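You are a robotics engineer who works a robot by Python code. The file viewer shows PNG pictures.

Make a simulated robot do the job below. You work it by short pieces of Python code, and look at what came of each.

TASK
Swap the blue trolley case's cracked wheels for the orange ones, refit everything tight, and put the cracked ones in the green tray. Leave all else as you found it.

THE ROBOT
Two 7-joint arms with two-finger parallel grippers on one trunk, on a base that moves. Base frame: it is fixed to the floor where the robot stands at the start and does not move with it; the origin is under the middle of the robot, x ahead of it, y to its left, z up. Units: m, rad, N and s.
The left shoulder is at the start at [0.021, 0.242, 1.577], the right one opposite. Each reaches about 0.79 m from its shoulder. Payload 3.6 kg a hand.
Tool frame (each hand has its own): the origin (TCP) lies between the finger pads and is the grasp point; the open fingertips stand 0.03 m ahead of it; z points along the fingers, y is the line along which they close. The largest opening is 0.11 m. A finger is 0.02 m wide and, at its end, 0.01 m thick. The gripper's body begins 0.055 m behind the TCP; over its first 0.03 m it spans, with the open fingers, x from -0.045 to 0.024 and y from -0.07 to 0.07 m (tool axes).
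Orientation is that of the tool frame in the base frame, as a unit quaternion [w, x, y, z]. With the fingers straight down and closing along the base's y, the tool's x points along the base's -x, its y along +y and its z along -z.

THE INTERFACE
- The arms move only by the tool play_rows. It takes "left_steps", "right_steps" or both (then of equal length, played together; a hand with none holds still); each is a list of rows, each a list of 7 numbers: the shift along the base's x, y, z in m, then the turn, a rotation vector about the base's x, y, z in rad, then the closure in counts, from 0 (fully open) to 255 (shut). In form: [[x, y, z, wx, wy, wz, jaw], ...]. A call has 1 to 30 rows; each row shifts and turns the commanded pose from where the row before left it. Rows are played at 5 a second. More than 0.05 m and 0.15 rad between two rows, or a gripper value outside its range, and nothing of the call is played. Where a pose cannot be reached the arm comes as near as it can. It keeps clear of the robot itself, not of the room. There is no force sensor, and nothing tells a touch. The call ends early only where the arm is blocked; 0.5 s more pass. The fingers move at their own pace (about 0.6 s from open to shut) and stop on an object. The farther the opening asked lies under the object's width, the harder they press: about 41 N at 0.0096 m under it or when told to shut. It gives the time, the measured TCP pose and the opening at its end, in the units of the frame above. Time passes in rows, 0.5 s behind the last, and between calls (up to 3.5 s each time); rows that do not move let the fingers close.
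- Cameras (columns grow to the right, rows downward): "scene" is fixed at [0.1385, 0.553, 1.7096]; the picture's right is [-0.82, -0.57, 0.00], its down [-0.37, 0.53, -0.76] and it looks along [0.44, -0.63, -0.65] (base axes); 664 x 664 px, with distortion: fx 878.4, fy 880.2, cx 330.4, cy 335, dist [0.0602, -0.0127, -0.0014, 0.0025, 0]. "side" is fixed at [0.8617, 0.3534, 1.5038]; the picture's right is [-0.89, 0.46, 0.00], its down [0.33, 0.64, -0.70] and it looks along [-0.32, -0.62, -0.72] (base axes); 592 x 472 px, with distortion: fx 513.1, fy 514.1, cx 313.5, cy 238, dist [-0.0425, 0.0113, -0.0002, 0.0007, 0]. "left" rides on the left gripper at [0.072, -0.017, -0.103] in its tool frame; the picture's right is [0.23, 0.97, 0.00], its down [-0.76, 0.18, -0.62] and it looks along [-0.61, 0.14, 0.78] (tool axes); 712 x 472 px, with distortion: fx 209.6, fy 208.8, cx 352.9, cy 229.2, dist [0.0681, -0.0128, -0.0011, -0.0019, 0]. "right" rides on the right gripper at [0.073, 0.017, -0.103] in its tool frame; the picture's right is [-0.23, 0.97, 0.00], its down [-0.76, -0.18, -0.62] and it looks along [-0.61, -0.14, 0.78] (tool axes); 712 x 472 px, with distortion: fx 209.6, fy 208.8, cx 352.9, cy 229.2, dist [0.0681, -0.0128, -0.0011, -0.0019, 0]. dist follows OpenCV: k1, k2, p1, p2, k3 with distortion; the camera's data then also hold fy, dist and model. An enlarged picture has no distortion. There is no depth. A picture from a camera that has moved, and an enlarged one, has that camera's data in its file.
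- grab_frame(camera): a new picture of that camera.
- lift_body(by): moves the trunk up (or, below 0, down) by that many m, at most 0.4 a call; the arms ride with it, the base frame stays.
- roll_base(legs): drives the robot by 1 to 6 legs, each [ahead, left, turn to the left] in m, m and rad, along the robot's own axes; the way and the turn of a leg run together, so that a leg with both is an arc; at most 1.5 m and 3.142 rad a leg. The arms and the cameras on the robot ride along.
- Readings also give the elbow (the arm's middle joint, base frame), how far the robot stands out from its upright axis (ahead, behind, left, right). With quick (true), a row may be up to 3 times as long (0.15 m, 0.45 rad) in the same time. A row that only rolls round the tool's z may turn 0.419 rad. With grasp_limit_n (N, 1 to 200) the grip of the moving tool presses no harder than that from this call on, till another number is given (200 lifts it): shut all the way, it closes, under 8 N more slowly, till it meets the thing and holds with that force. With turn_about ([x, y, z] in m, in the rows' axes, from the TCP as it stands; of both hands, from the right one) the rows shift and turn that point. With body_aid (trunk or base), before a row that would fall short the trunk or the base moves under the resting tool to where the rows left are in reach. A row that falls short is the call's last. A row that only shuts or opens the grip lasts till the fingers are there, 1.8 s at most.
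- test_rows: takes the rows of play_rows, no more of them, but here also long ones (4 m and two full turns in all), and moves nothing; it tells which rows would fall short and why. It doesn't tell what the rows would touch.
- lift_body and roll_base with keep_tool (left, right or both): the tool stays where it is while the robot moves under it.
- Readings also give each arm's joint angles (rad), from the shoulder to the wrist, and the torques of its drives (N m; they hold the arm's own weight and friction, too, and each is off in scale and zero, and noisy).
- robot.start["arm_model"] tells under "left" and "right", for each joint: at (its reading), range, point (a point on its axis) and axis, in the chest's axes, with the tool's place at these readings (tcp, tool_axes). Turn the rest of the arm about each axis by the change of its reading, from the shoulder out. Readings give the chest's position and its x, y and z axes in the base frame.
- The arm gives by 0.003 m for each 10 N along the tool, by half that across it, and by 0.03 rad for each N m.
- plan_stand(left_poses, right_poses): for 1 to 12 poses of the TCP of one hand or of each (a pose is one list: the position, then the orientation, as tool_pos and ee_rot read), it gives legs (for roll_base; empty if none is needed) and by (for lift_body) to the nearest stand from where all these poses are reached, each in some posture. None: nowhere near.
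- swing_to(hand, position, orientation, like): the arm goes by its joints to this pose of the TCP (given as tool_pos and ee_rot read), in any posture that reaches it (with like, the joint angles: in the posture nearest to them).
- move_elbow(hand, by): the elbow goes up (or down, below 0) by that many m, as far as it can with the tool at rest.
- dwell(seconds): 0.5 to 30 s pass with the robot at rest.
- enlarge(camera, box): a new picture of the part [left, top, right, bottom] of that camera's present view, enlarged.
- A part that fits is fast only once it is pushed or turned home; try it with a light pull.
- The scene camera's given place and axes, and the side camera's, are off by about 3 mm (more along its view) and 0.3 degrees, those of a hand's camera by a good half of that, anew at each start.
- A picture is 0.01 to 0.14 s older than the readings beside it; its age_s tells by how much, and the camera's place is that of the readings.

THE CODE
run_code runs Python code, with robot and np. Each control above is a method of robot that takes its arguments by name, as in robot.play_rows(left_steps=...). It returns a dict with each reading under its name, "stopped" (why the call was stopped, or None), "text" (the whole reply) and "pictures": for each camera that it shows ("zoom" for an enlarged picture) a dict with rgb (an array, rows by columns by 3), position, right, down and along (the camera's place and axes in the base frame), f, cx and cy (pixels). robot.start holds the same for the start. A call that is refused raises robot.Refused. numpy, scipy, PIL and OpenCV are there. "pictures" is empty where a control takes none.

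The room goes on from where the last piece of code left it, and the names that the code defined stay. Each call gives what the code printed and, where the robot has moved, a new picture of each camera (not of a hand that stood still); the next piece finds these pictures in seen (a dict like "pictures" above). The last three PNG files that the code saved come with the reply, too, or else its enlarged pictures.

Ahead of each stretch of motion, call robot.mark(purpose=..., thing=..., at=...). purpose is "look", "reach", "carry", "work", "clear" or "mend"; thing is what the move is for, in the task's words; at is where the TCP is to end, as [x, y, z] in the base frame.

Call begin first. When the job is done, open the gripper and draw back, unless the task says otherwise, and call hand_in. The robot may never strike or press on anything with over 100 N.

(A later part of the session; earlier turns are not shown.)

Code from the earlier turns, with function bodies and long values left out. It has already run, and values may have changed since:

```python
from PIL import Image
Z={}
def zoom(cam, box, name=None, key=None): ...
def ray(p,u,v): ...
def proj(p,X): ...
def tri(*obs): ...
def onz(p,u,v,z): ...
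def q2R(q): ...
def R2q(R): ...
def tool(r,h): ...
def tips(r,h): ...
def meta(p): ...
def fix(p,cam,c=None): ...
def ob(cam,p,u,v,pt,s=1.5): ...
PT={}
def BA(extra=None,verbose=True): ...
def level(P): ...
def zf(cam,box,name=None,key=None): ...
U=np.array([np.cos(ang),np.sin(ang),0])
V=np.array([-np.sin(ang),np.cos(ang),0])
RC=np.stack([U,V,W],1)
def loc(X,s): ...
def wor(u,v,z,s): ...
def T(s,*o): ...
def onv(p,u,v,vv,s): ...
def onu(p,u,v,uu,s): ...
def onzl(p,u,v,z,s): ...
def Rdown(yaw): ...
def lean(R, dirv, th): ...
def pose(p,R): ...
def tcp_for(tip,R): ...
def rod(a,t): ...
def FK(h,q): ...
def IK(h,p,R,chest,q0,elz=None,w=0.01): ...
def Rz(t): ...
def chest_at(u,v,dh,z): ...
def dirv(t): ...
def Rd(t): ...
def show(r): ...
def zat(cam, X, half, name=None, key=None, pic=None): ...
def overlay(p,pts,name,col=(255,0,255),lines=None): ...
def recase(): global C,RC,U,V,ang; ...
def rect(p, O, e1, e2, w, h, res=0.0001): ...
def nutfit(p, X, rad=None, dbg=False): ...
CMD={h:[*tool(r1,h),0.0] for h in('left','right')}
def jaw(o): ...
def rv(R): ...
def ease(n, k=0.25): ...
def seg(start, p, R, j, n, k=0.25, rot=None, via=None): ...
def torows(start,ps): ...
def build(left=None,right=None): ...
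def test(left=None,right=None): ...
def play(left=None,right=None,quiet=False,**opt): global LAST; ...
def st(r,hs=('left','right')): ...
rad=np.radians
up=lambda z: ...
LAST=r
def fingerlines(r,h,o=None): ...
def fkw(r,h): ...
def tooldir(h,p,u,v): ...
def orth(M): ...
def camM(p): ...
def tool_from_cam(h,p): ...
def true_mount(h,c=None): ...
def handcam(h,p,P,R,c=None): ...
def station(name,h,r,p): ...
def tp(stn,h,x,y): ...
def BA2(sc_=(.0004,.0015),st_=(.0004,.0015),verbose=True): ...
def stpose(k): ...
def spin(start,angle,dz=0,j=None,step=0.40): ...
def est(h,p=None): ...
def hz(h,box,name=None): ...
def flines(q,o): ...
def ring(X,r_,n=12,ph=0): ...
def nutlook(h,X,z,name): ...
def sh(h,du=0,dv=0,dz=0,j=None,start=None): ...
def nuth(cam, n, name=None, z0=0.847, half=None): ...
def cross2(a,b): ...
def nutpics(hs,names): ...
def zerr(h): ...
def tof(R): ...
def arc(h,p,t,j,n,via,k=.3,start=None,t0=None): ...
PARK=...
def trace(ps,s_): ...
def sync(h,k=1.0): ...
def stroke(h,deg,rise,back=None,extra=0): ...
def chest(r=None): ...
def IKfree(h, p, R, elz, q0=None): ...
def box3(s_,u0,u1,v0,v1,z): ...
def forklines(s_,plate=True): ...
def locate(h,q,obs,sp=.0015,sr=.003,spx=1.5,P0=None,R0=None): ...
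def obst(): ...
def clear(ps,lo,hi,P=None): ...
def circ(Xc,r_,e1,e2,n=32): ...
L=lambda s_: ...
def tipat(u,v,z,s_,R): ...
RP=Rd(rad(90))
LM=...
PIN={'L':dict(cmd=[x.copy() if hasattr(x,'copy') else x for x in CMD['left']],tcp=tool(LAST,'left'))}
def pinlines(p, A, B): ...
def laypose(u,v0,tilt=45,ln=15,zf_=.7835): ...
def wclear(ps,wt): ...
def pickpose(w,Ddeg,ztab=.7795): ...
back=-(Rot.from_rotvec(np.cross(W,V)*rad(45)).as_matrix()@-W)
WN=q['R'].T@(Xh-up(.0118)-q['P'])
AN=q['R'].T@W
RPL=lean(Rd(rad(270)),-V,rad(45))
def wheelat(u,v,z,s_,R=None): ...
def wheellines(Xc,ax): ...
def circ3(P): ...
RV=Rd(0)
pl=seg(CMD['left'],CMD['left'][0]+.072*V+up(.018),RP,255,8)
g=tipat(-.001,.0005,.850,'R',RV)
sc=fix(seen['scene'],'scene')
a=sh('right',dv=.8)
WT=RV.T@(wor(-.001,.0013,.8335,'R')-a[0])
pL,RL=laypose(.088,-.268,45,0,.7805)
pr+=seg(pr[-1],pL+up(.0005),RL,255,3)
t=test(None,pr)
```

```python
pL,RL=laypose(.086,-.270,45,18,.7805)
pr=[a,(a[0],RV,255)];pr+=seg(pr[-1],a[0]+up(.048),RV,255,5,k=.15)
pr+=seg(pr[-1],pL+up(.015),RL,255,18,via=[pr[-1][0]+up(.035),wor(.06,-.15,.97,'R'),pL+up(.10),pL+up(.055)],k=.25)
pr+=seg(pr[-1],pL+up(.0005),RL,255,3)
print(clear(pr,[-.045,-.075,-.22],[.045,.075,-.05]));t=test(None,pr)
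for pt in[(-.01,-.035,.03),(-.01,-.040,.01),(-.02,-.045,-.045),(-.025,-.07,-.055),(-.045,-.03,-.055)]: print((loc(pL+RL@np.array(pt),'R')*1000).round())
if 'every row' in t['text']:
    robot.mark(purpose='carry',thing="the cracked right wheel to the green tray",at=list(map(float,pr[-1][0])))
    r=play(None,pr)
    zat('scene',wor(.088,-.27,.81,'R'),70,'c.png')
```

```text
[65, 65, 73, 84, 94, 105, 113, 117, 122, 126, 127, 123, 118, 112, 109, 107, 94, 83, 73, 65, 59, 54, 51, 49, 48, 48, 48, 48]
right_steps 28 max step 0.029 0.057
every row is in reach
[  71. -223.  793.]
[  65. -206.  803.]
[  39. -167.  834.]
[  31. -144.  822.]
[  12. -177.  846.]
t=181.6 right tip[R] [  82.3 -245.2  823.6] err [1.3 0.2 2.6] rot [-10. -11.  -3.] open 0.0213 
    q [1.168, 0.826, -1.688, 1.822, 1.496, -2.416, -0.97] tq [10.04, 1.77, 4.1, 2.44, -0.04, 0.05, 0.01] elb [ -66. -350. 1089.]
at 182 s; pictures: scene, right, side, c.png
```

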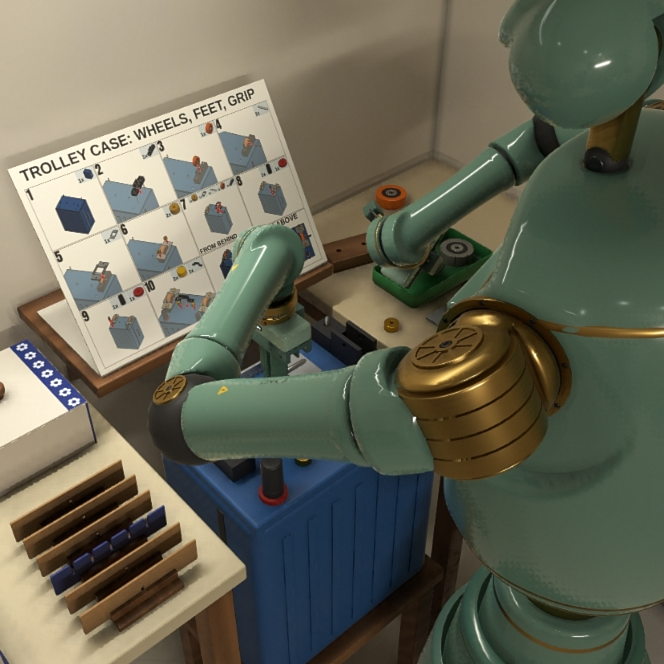

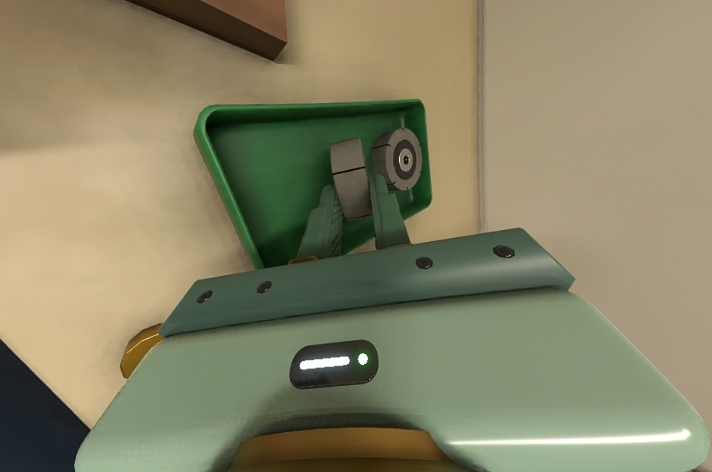

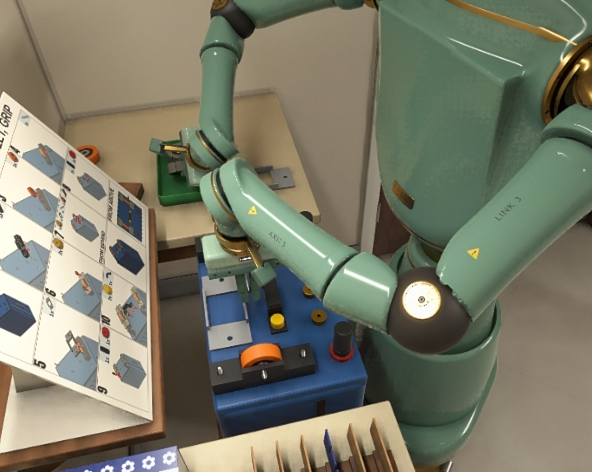

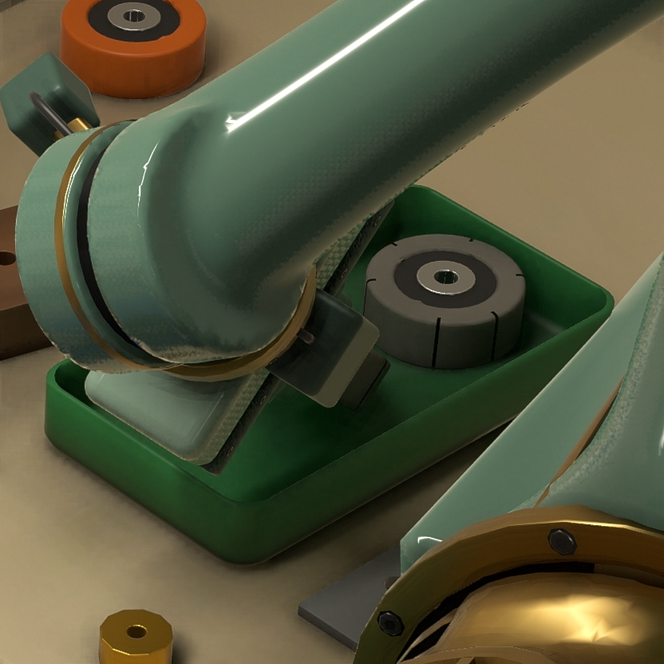

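```python
pP,RPK=pickpose('w1',168,.7767)
a0=sh('right',dz=1.2);a=(a0[0],a0[1],jaw(.04))
pr=[a0,a]+seg(a,a[0]+back*.026,a[1],jaw(.046),4,k=.1);n1=len(pr)
pr+=seg(pr[-1],pP+up(.028),RPK,jaw(.078),18,via=[pr[-1][0]+back*.02+up(.04),pP+up(.12)-.07*U+.02*V,pP+up(.06)],k=.25)
trace(pr,'R');print(clear(pr,[-.045,-.075,-.22],[.11,.075,-.05]));t=test(None,pr+seg(pr[-1],pP,RPK,jaw(.078),3))
if 'every row' in t['text']:
    robot.mark(purpose='clear',thing="the cracked right wheel in the tray",at=list(map(float,pr[n1-1][0])))
    r=play(None,pr[:n1],quiet=True)
    robot.mark(purpose='reach',thing="the second orange wheel",at=list(map(float,pP)))
    r=play(None,pr[n1:])
    q=hz('right',[265,125,445,245]);Z['rw']=q;Xw=PT['w1']*[1,1,0]
    overlay(q,[PT['w1']],'a.png',lines=[circ(Xw+up(z),.030,U,V,48) for z in(.7995,.7775)]+flines(q,LAST['right_opening']))
    p=zat('scene',PT['w1'],50);overlay(p,[],'b.png',lines=flines(q,LAST['right_opening']))
```

```text
[  81 -245  822] [  81 -245  822] [  81 -241  827] [  81 -236  831] [  81 -231  836] [  81 -227  840] [  82 -226  845] [  85 -226  852] [  91 -230  860] [ 102 -238  867] [ 119 -253  874] [ 139 -270  878] [ 161 -288  880] [ 183 -307  879] [ 206 -325  876] [ 227 -341  871] [ 247 -354  864] [ 265 -365  856] [ 280 -373  847] [ 291 -378  837] [ 298 -381  829] [ 302 -381  822] [ 304 -381  817] [ 304 -381  814] 
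[9, 9, 9, 9, 9, 9, 15, 23, 35, 51, 70, 89, 108, 124, 139, 153, 166, 178, 187, 193, 197, 199, 200, 200]
right_steps 27 max step 0.0294 0.06
every row is in reach
t=187.3 right tip[R] [ 304.3 -380.   814.5] err [0.1 1.  0.3] rot [-4.  0. -2.] open 0.0772 
    q [1.066, 1.021, -1.384, 1.089, 0.817, -0.609, -1.894] tq [12.95, 7.15, 5.66, 1.1, -0.38, 0.18, -0.1] elb [-100. -399. 1102.]
at 187 s; pictures: scene, right, side, a.png, b.png
```

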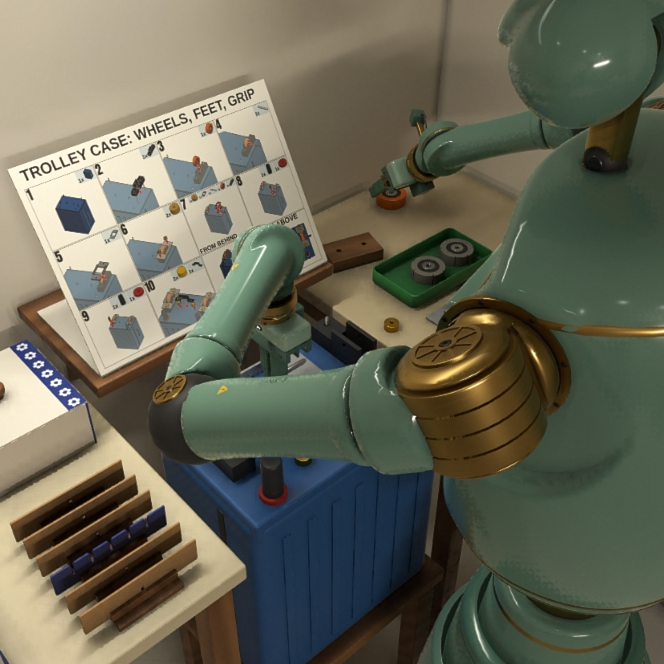

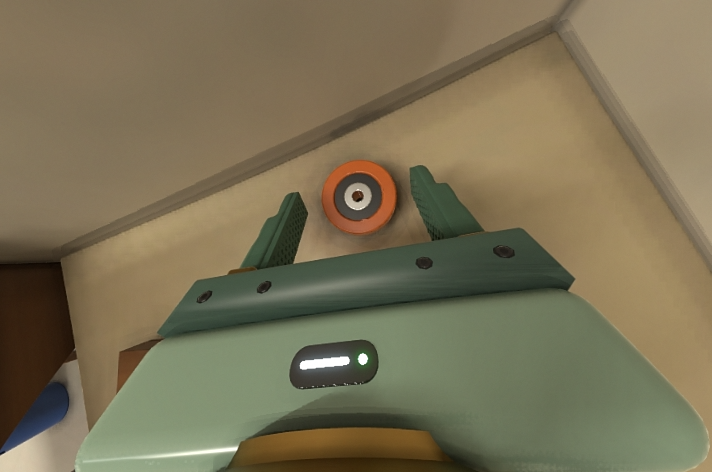

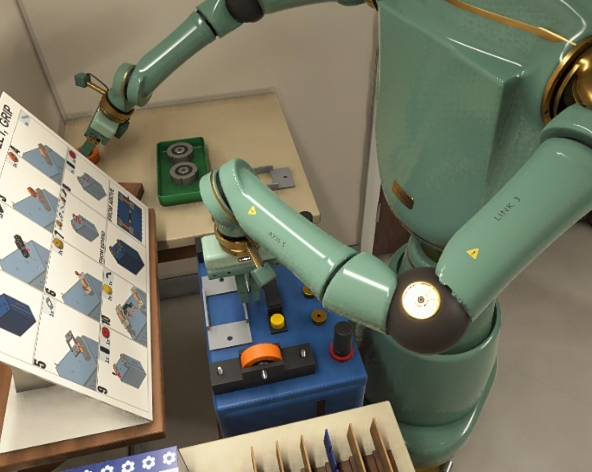

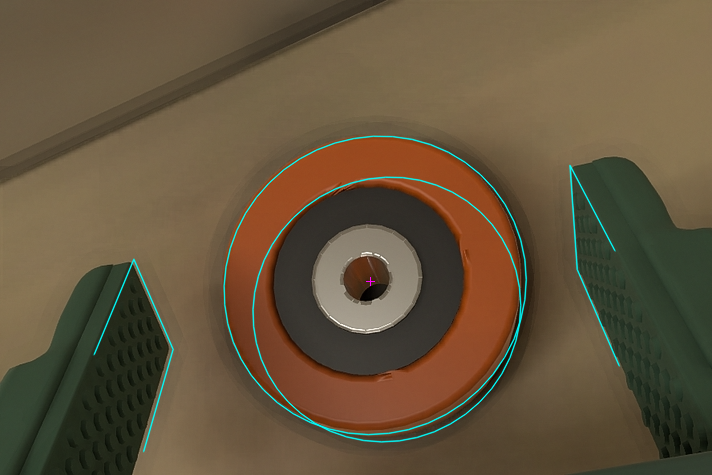

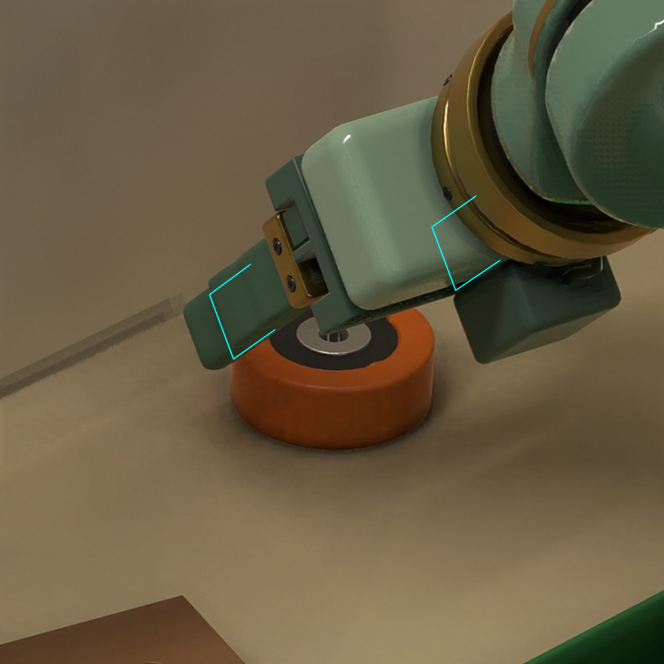

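```python
tgt=pP-.0003*dirv(rad(168))+.0005*V
pr=seg(CMD['right'],tgt,RPK,jaw(.078),5);pr+=[(tgt,RPK,255)]
r=play(None,pr)
q=hz('right',[280,140,430,240],'a.png');Z['rw2b']=q
hov=wheelat(-.001,.0015,.884,'R')
a=sh('right',dz=10)
pr=[a]+seg(a,hov,RPL,255,24,via=[a[0]+up(.12),wor(.10,-.27,.975,'R'),hov+up(.07)-.05*V,hov+up(.035)],k=.2)
trace(pr,'R');print(wclear(pr,WN));print(clear(pr,[.055,-.005,-.14],[.11,.045,-.09]));print(clear(pr,[-.045,-.075,-.12],[.025,.075,-.05]))
t=test(None,pr+seg(pr[-1],wheelat(0,.001,.846,'R'),RPL,255,2))
qq=np.array(LAST['right_joint angles'])
for i in range(0,25,3):
    qq,e,el=IK('right',pr[i][0],pr[i][1],chest(),qq);print(qq.round(2),(loc(el,'R')*1000).round())
```

```text
t=189.5 right tip[R] [ 304.6 -380.2  786. ] err [ 0.1  0.3 -0.2] rot [-0. -2. -1.] open 0.0583 
    q [1.031, 0.958, -1.389, 0.981, 0.777, -0.527, -1.902] tq [11.32, 7.94, 4.03, 0.64, -0.19, -0.22, -0.09] elb [ -95. -385. 1087.]
[ 304 -380  796] [ 303 -380  806] [ 300 -378  819] [ 293 -374  835] [ 281 -366  852] [ 263 -352  869] [ 240 -334  885] [ 215 -313  897] [ 189 -288  908] [ 163 -261  916] [ 138 -233  922] [ 113 -204  926] [  91 -174  928] [  70 -145  929] [  53 -118  928] [ 37 -92 926] [ 25 -69 923] [ 15 -48 919] [  8 -31 913] [  4 -18 907] [  1  -8 901] [  0  -2 896] [ -1   1 891] [ -1   3 887] [ -1   3 885] 
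[322, 319, 314, 306, 292, 271, 246, 218, 189, 160, 132, 107, 88, 76, 74, 76, 54, 36, 22, 11, 4, 0, -6, -9, -12]
[307, 313, 320, 327, 331, 328, 320, 310, 296, 282, 267, 252, 237, 224, 211, 200, 190, 178, 167, 158, 150, 141, 134, 130, 127]
[206, 206, 207, 209, 210, 205, 193, 182, 172, 166, 162, 162, 164, 165, 160, 152, 144, 135, 126, 116, 105, 96, 88, 83, 79]
right_steps 27 max step 0.037 0.096
every row is in reach
[ 1.04  0.98 -1.39  1.01  0.8  -0.55 -1.91] [ -97. -388. 1093.]
[ 1.1   1.06 -1.33  1.17  1.06 -0.77 -1.93] [-104. -407. 1115.]
[ 1.18  1.21 -1.31  1.49  1.33 -1.1  -1.65] [-124. -435. 1148.]
[ 1.25  1.29 -1.31  1.82  1.56 -1.36 -1.22] [-138. -449. 1166.]
[ 1.29  1.26 -1.33  2.06  1.7  -1.44 -0.79] [-131. -444. 1167.]
[ 1.27  1.17 -1.35  2.17  1.73 -1.37 -0.45] [-112. -426. 1153.]
[ 1.18  1.09 -1.34  2.17  1.67 -1.18 -0.27] [-102. -410. 1130.]
[ 1.06  1.06 -1.32  2.12  1.64 -0.94 -0.26] [-108. -408. 1109.]
[ 0.98  1.07 -1.3   2.08  1.67 -0.8  -0.32] [-117. -411. 1099.]
at 190 s; pictures: scene, right, side, a.png
```

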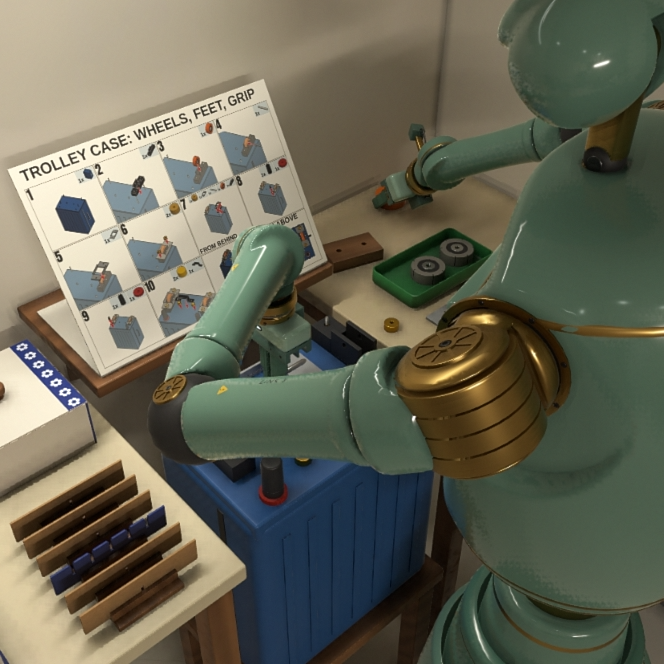

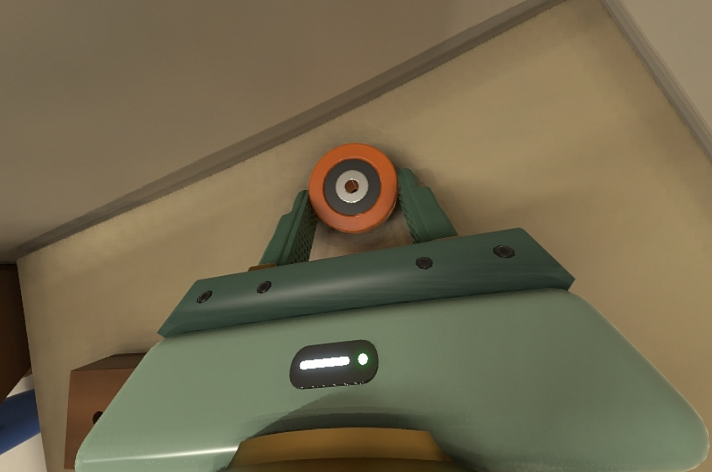

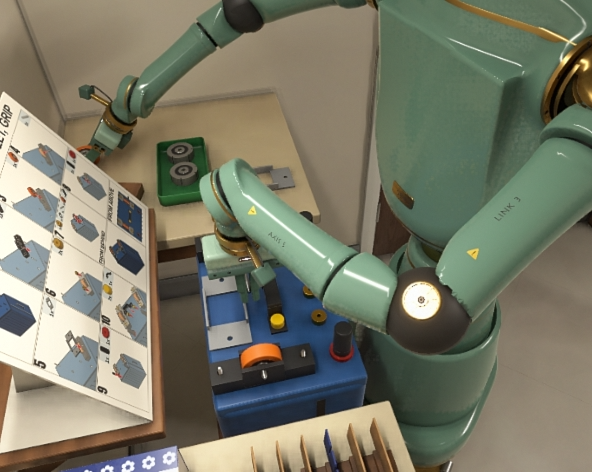

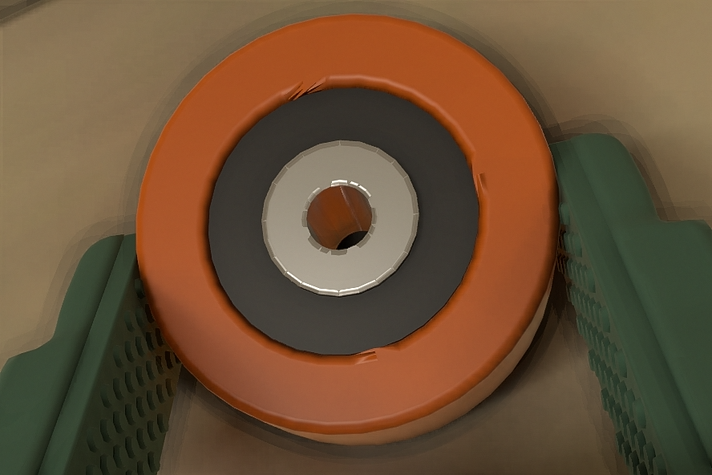

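```python
robot.mark(purpose='carry',thing="the second orange wheel into the right fork",at=list(map(float,wheelat(0,.001,.846,'R'))))
r=play(None,pr)
q=hz('right',[280,140,430,240],'a.png')
Xc=q['P']+q['R']@WN;ax=q['R']@AN;print(loc(Xc,'R')*1000,ax@RC)
p=zat('scene',wor(0,0,.862,'R'),45,None,'sw');overlay(p,[],'b.png',lines=forklines('R',False)+wheellines(Xc,ax))
q2=hz('right',[230,70,480,236]);Z['rw4']=q2;overlay(q2,[],'c.png',lines=forklines('R',False))
```

```text
t=194.9 right tip[R] [  1.2   2.4 886.8] err [ 2.1 -0.9  2.3] rot [-1. -1. -2.] open 0.0583 
    q [0.981, 1.072, -1.302, 2.077, 1.679, -0.801, -0.319] tq [9.56, 3.61, 6.29, 3.88, 0.26, 0.46, 0.02] elb [-119. -411. 1098.]
[  0.3926   0.7013 885.4874] [-0.0004 -1.     -0.0027]
at 195 s; pictures: scene, right, side, a.png, b.png, c.png
```

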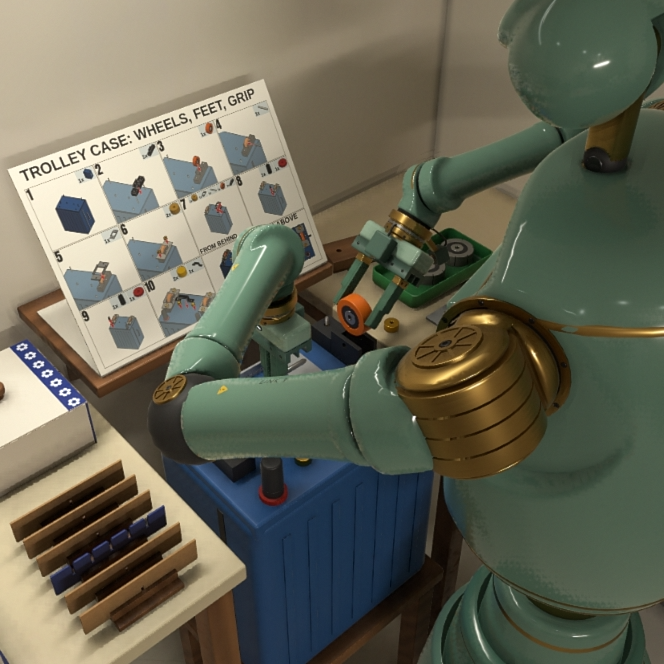

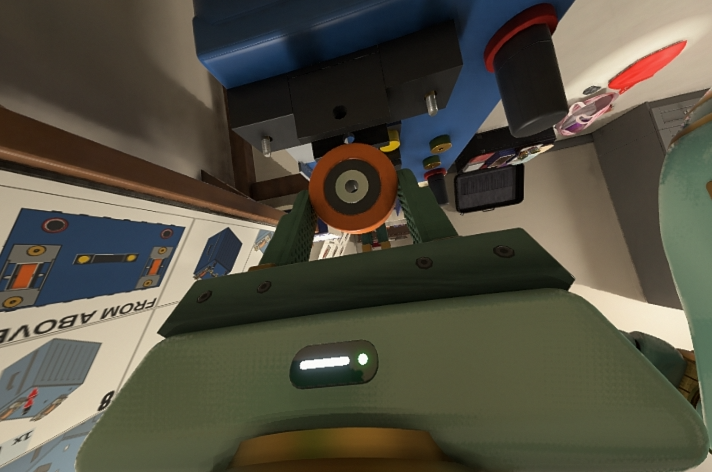

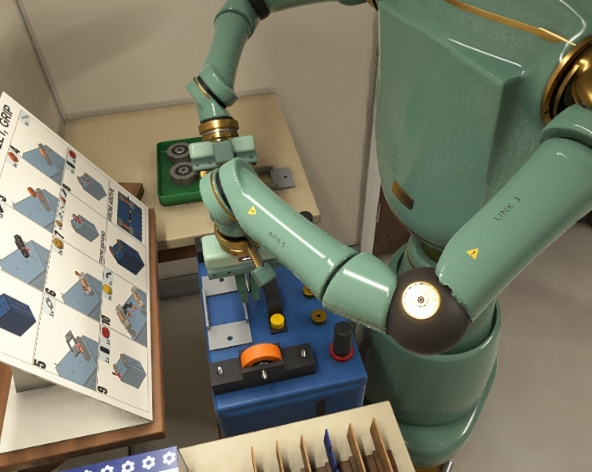

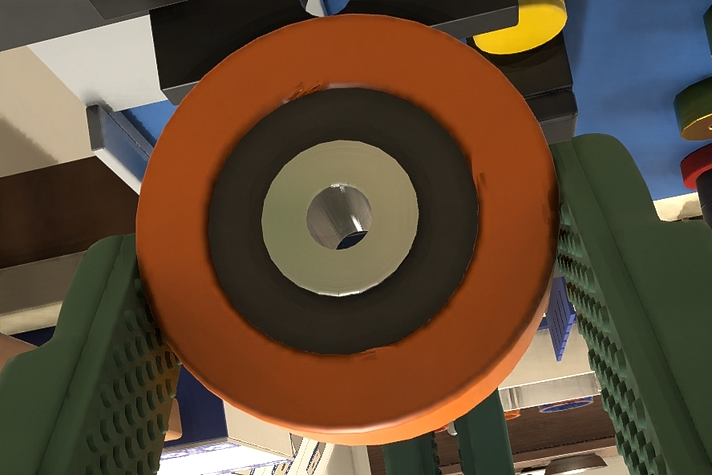

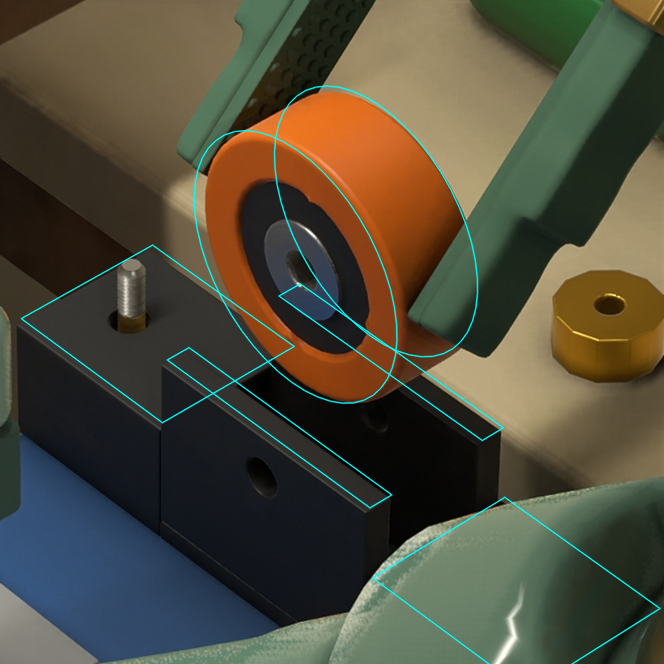

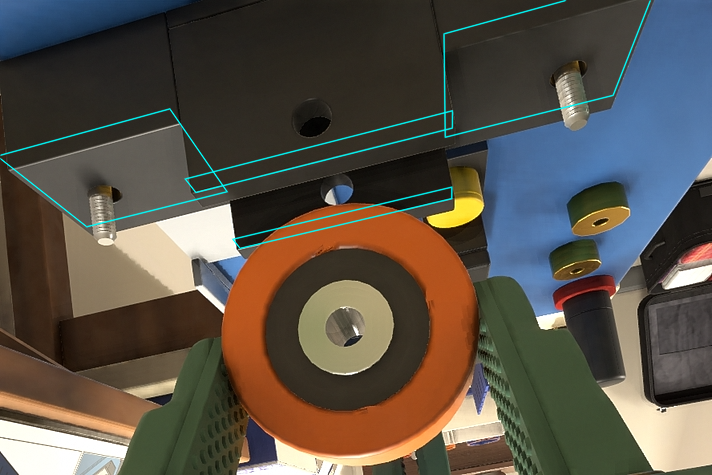

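```python
sw=Z['sw']
print('cheeks',[onzl(sw,*p,.8455,'R').tolist() for p in[(163,363),(367,512),(391,497),(500,430)]])
print('block',[onzl(sw,*p,.8275,'R').tolist() for p in[(18,323),(160,428)]])
print('hole',onv(sw,262,478,.02,'R'))
c=locate('right',Z['rw4'],[(LM['Rsf'],105,241),(LM['Rsn'],576,121)])
print('hub -v face',(loc(c['P']+c['R']@(WN+.0118*AN),'R')*1000).round(1),proj(c,c['P']+c['R']@(WN+.0118*AN)))
print('inner hole',onv(c,311,118,-.0178,'R'),'outer hole',onv(c,337,189,.0137,'R'))
Xf=c['P']+c['R']@(WN-.0118*AN);print('hub +v face pred',(loc(Xf,'R')*1000).round(1),'scene u-plane',onu(sw,300,270,loc(Xf,'R')[0],'R'),'z-plane',onzl(sw,300,270,Xf[2],'R'))
```

```text
cheeks [[30.7, 19.5, 845.5], [-30.9, 19.5, 845.5], [-30.8, 12.8, 845.5], [-30.4, -18.0, 845.5]]
block [[76.6, 19.7, 827.5], [31.3, 19.7, 827.5]]
hole [ -0.3  20.  834.7]
right vs est [-0.4 -1.5 -0.9] [-0.5  3.6 -2.1] vs CMD [ 0.9 -2.3  0.6] [-0.6  2.6 -3.1] res [-0.8 -2.1  0.7  1.6]
hub -v face [ -0.1 -12.6 884.5] [[346.0184 325.9818]]
inner hole [ -0.7 -17.8 836.8] outer hole [ -0.9  13.7 836.5]
hub +v face pred [ -0.   11.  884.6] scene u-plane [ -0.   10.4 884.4] z-plane [ -0.2  10.5 884.6]
at 195 s; pictures: none, as the robot has not moved
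```

```python
a=sh('right',-.6,1.9,-4.5)
r=play(None,[a]+seg(a,a[0]-up(.020),RPL,255,4))
p=zat('scene',wor(0,0,.85,'R'),35,None,'sw');q2=hz('right',[230,100,480,266]);Z['rw4']=q2
Xc=wor(-.0006,.0008,.860,'R');overlay(p,[Xc+.0118*V],'a.png',lines=wheellines(Xc,V));overlay(q2,[LM['Rsf'],LM['Rsn']],'b.png')
```

```text
t=196.4 right tip[R] [ -1.    4.6 861.2] err [ 0.6 -0.5  1.3] rot [-2. -1.  1.] open 0.0583 
    q [0.935, 1.042, -1.316, 2.033, 1.639, -0.761, -0.36] tq [10.66, 3.88, 6.38, 3.76, 0.27, 0.4, -0.13] elb [-116. -405. 1090.]
at 196 s; pictures: scene, right, side, a.png, b.png
```

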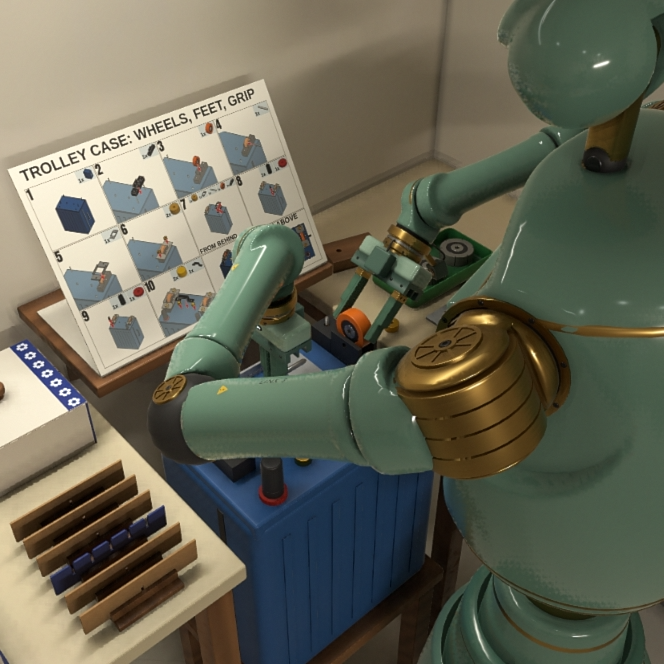

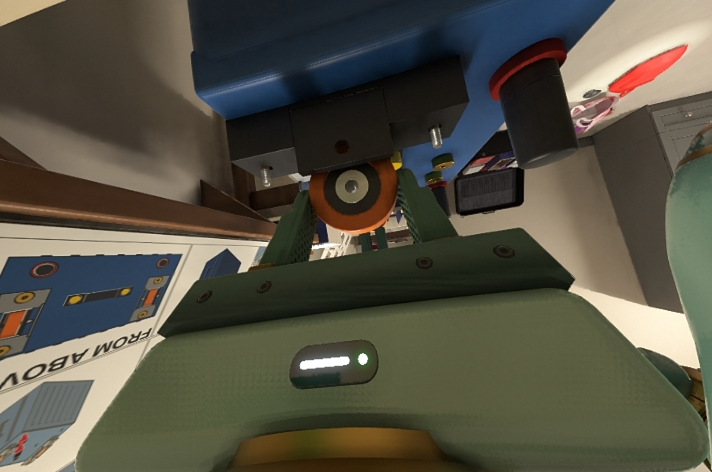

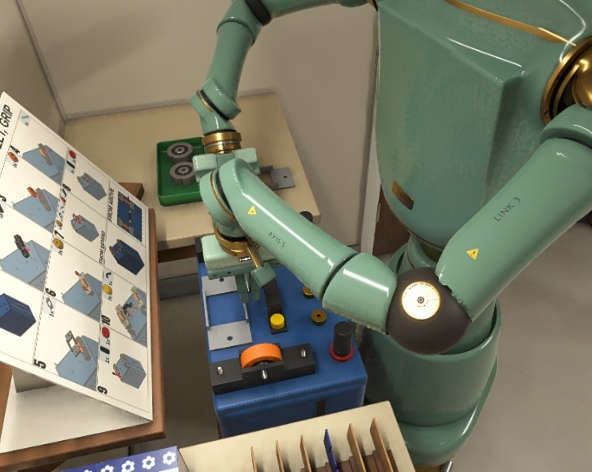

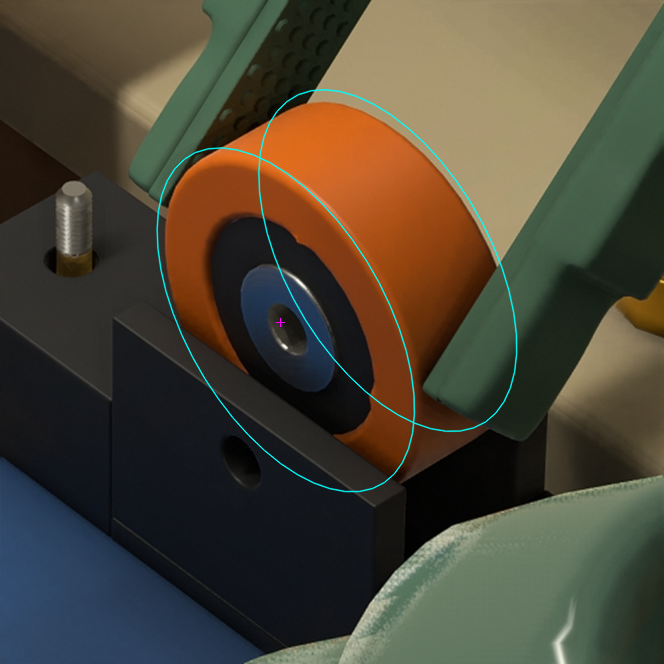

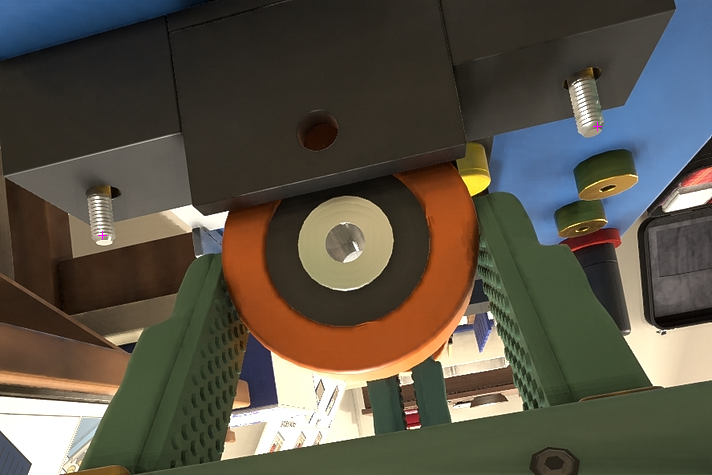

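```python
pr=seg(CMD['right'],CMD['right'][0]-up(.0128)+.0012*U+.0002*V,RPL,255,4,via=[CMD['right'][0]+.0012*U])
r=play(None,pr)
p0=zat('scene',wor(0,0,.85,'R'),35)
r=play(None,[sh('right',j=jaw(.068))])
p=zat('scene',wor(0,0,.85,'R'),35,None,'sw');q2=hz('right',[230,110,480,276]);Z['rw4']=q2
Xc=wor(-.0006,.0008,.8338,'R');overlay(p,[],'a.png',lines=wheellines(Xc,V));Image.fromarray(np.hstack([p0['rgb'],np.array(Image.open('a.png'))])).save('a.png');overlay(q2,[LM['Rsf'],LM['Rsn']],'b.png')
q3=hz('right',[325,150,370,180],'c.png')
```

```text
t=197.7 right tip[R] [  0.8   6.1 848. ] err [1.2 0.8 0.9] rot [-2. -1.  1.] open 0.0583 
    q [0.913, 1.025, -1.319, 1.998, 1.634, -0.74, -0.398] tq [9.37, 4.11, 5.89, 4.05, 0.22, 0.55, -0.08] elb [-117. -401. 1084.]
t=198.4 right tip[R] [  1.1   6.3 847.8] err [1.5 0.9 0.7] rot [-2. -1.  1.] open 0.0675 
    q [0.944, 1.03, -1.356, 2.002, 1.634, -0.723, -0.396] tq [10.44, 4.85, 5.95, 3.76, 0.35, 0.34, -0.07] elb [-116. -403. 1084.]
at 198 s; pictures: scene, right, side, a.png, b.png, c.png
```

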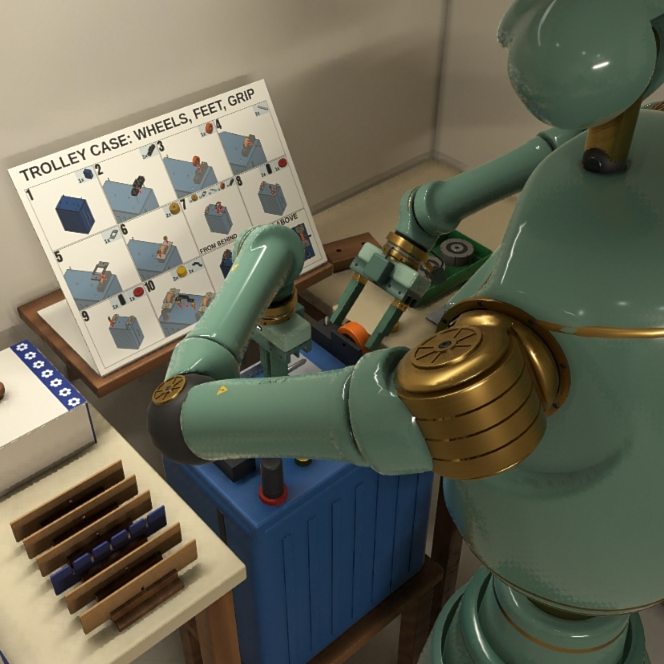

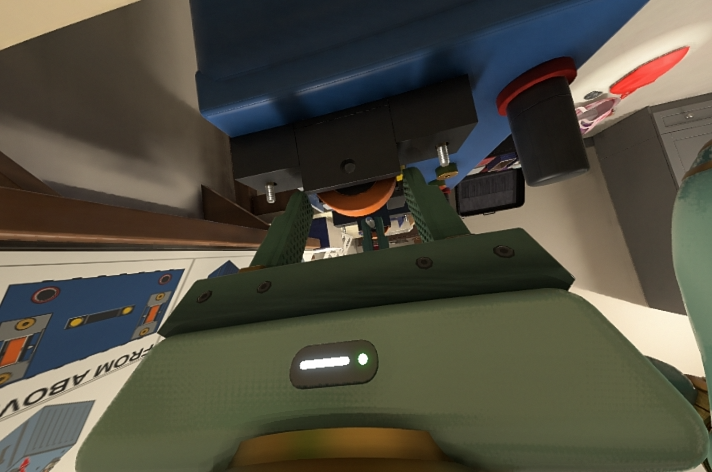

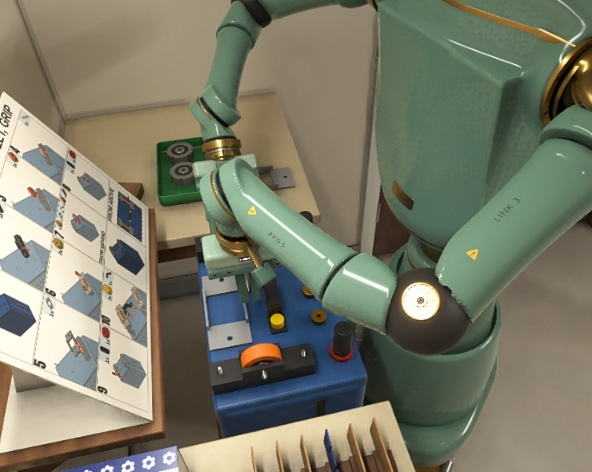

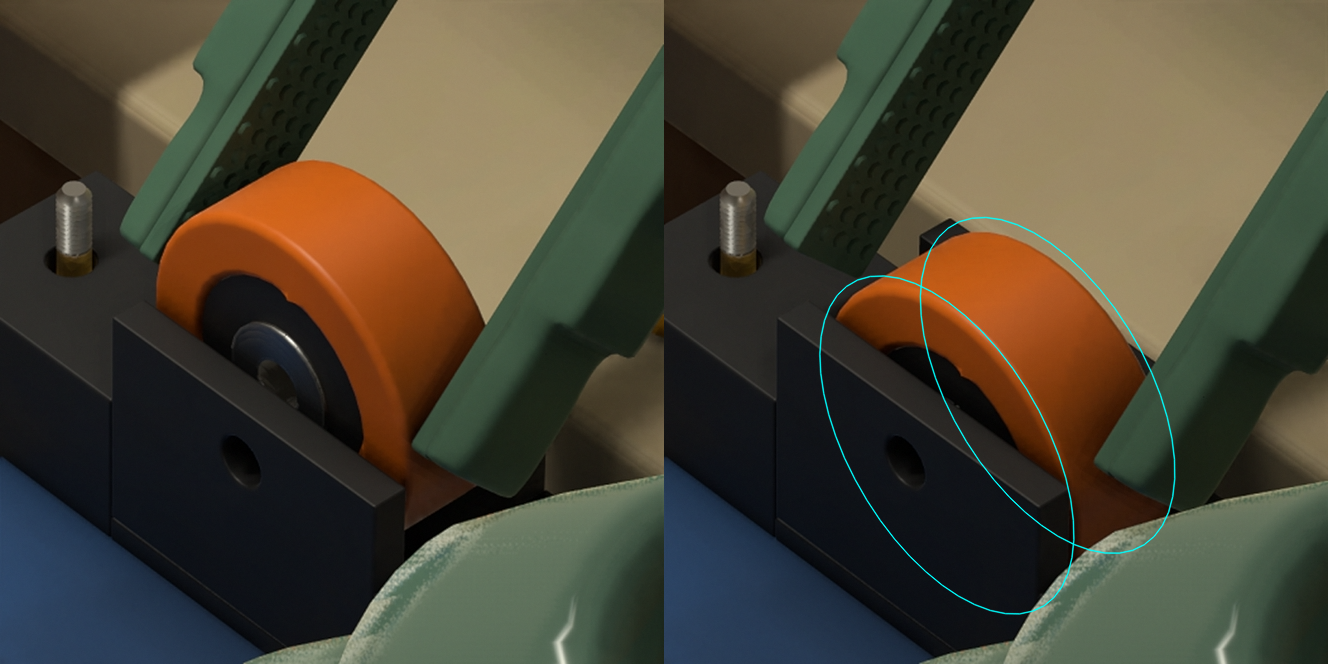

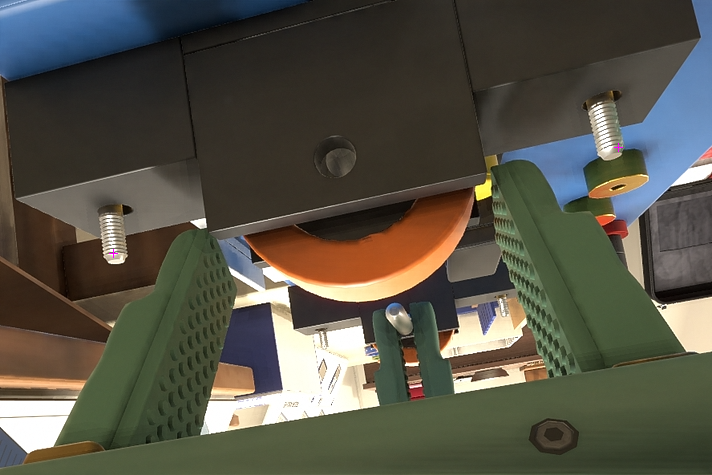

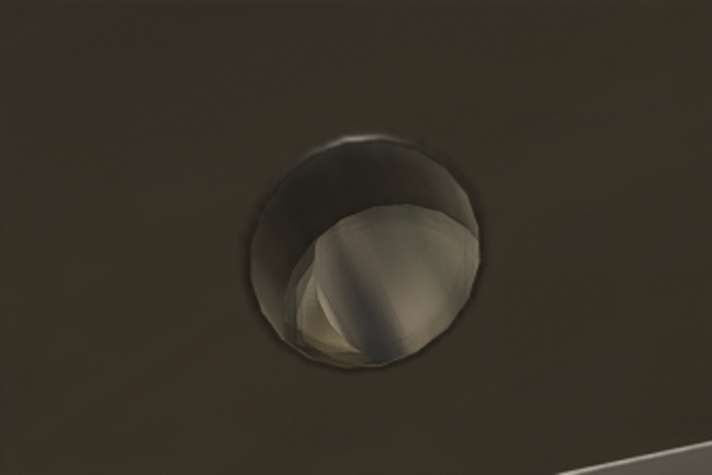

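```python
c=locate('right',Z['rw4'],[(LM['Rsf'],115,259),(LM['Rsn'],610,152)])
print('hole',onv(c,335,157,-.0178,'R'))
pts=[onv(c,*p,-.0099,'R') for p in[(296,225),(416,199),(355,240)]];print('black ring',pts,circ3(pts))
q4=hz('right',[340,200,400,240],None);q4=handcam('right',q4,c['P'],c['R'])
tipL=CMD['left'][0]+up(-.03);print(loc(tipL,'R')*1000)
A_=tipL+up(.008)-.0577*V;B_=A_+.0568*V
overlay(q4,[],'a.png',lines=pinlines(q4,A_,B_))
p=zat('scene',A_+.02*V,26);overlay(p,[],'b.png',lines=pinlines(p,A_,B_))
p=zat('side',A_+.03*V,26);overlay(p,[],'c.png',lines=pinlines(p,A_,B_))
```

```text
right vs est [-1.1 -2.2 -0.3] [-0.3  2.8 -0.9] vs CMD [ 0.1 -1.5  0.4] [-2.2  2.1 -0.2] res [-0.8 -1.4  0.9  1.1]
hole [ -0.9 -17.8 836.9]
black ring [array([ 11.5,  -9.9, 847.2]), array([-16.3,  -9.9, 847.1]), array([ -1.4,  -9.9, 853.5])] (array([ -2.4, 835.2]), np.float64(18.3))
[ -0.7 154.5 844.7]
at 198 s; pictures: a.png, b.png, c.png
```

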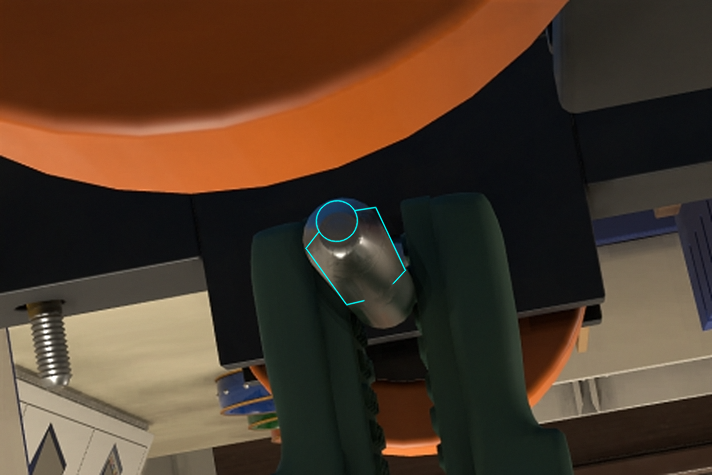

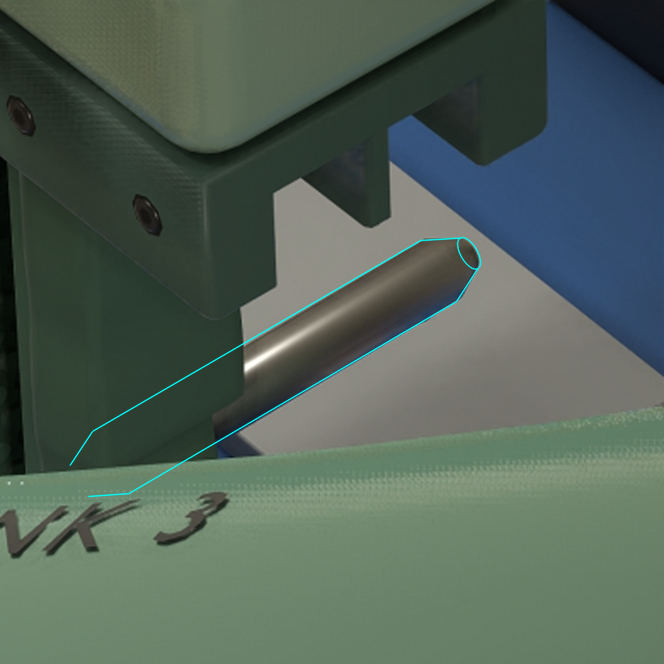

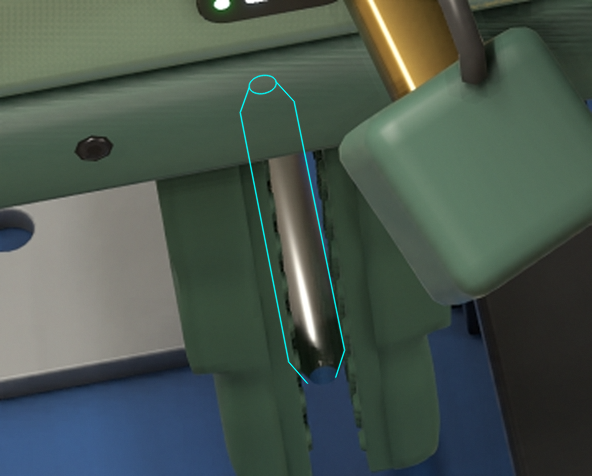

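```python
a=(CMD['right'][0]-RPL[:,2]*.014+up(.004),RPL,jaw(.068))
hovP=PARK['Rplate']*[1,1,0]+up(.84)
pr=[(CMD['right'][0]-RPL[:,2]*.005+up(.002),RPL,jaw(.068)),a]+seg(a,hovP,RV,jaw(.086),19,via=[a[0]-RPL[:,2]*.05+up(.015),wor(-.04,-.17,.93,'R'),hovP+up(.05)],k=.2)
c1=PIN['R']['cmd1'][0]-.0003*U
pl=[tuple(CMD['left'])]*2+seg(CMD['left'],c1,RP,255,12,via=[c1+.025*V])
trace(pr,'R');print(clear(pr,[.055,-.005,-.14],[.11,.045,-.09]));print(clear(pr,[-.011,-.058,-.05],[.011,.058,.03]));t=test(pl,pr)
if 'every row' in t['text']:
    robot.mark(purpose='carry',thing="the right axle pin back to its hole",at=list(map(float,c1)))
    r=play(pl,pr)
    q=hz('left',[253,145,453,278]);Image.fromarray(np.hstack([PIN['R']['img1']['rgb'],q['rgb']])).save('a.png');Z['lq']=q
    p=zat('side',wor(0,.05,.835,'R'),50);Image.fromarray(np.hstack([PIN['R']['side1']['rgb'],p['rgb']])).save('b.png');Z['sq']=p
    Z['rpl']=hz('right',[215,50,495,236],'c.png')
```

```text
[  0   2 853] [  0  -5 861] [ -1  -8 865] [ -2 -15 871] [ -5 -25 878] [ -9 -40 884] [-14 -56 888] [-19 -73 891] [-26 -91 891] [ -32 -109  890] [ -39 -125  887] [ -45 -141  882] [ -51 -155  876] [ -57 -168  869] [ -61 -179  861] [ -65 -188  851] [ -68 -195  841] [ -70 -200  830] [ -70 -203  822] [ -70 -204  815] [ -70 -205  810] 
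[110, 120, 126, 136, 145, 151, 160, 169, 178, 186, 193, 198, 201, 201, 199, 194, 188, 180, 172, 166, 162]
[0, 0, 0, 7, 18, 31, 43, 53, 60, 68, 77, 86, 93, 101, 107, 115, 119, 122, 125, 127, 128]
left_steps 21 max step 0.0088 0.0
right_steps 21 max step 0.0174 0.105
every row is in reach
t=203.3 left tip[R] [ -1.3  82.7 826.7] err [-0.2  0.3  0. ] rot [-2.  1. -1.] open 0.0067 
    q [1.157, 0.031, -1.405, 1.408, 1.658, -1.969, 0.152] tq [13.63, -4.0, 5.91, 2.69, -0.03, -0.06, -0.23] elb [-157.  326. 1052.]
t=203.3 right tip[R] [ -69.6 -205.6  810.8] err [ 0.4 -0.5  0.8] rot [-2.  2. -5.] open 0.0858 
    q [0.925, 1.312, -1.44, 2.297, 1.431, -1.491, -1.4] tq [6.39, 5.66, 4.49, 3.1, 0.0, -0.08, -0.14] elb [-161. -459. 1135.]
at 203 s; pictures: scene, right, left, side, a.png, b.png, c.png
```

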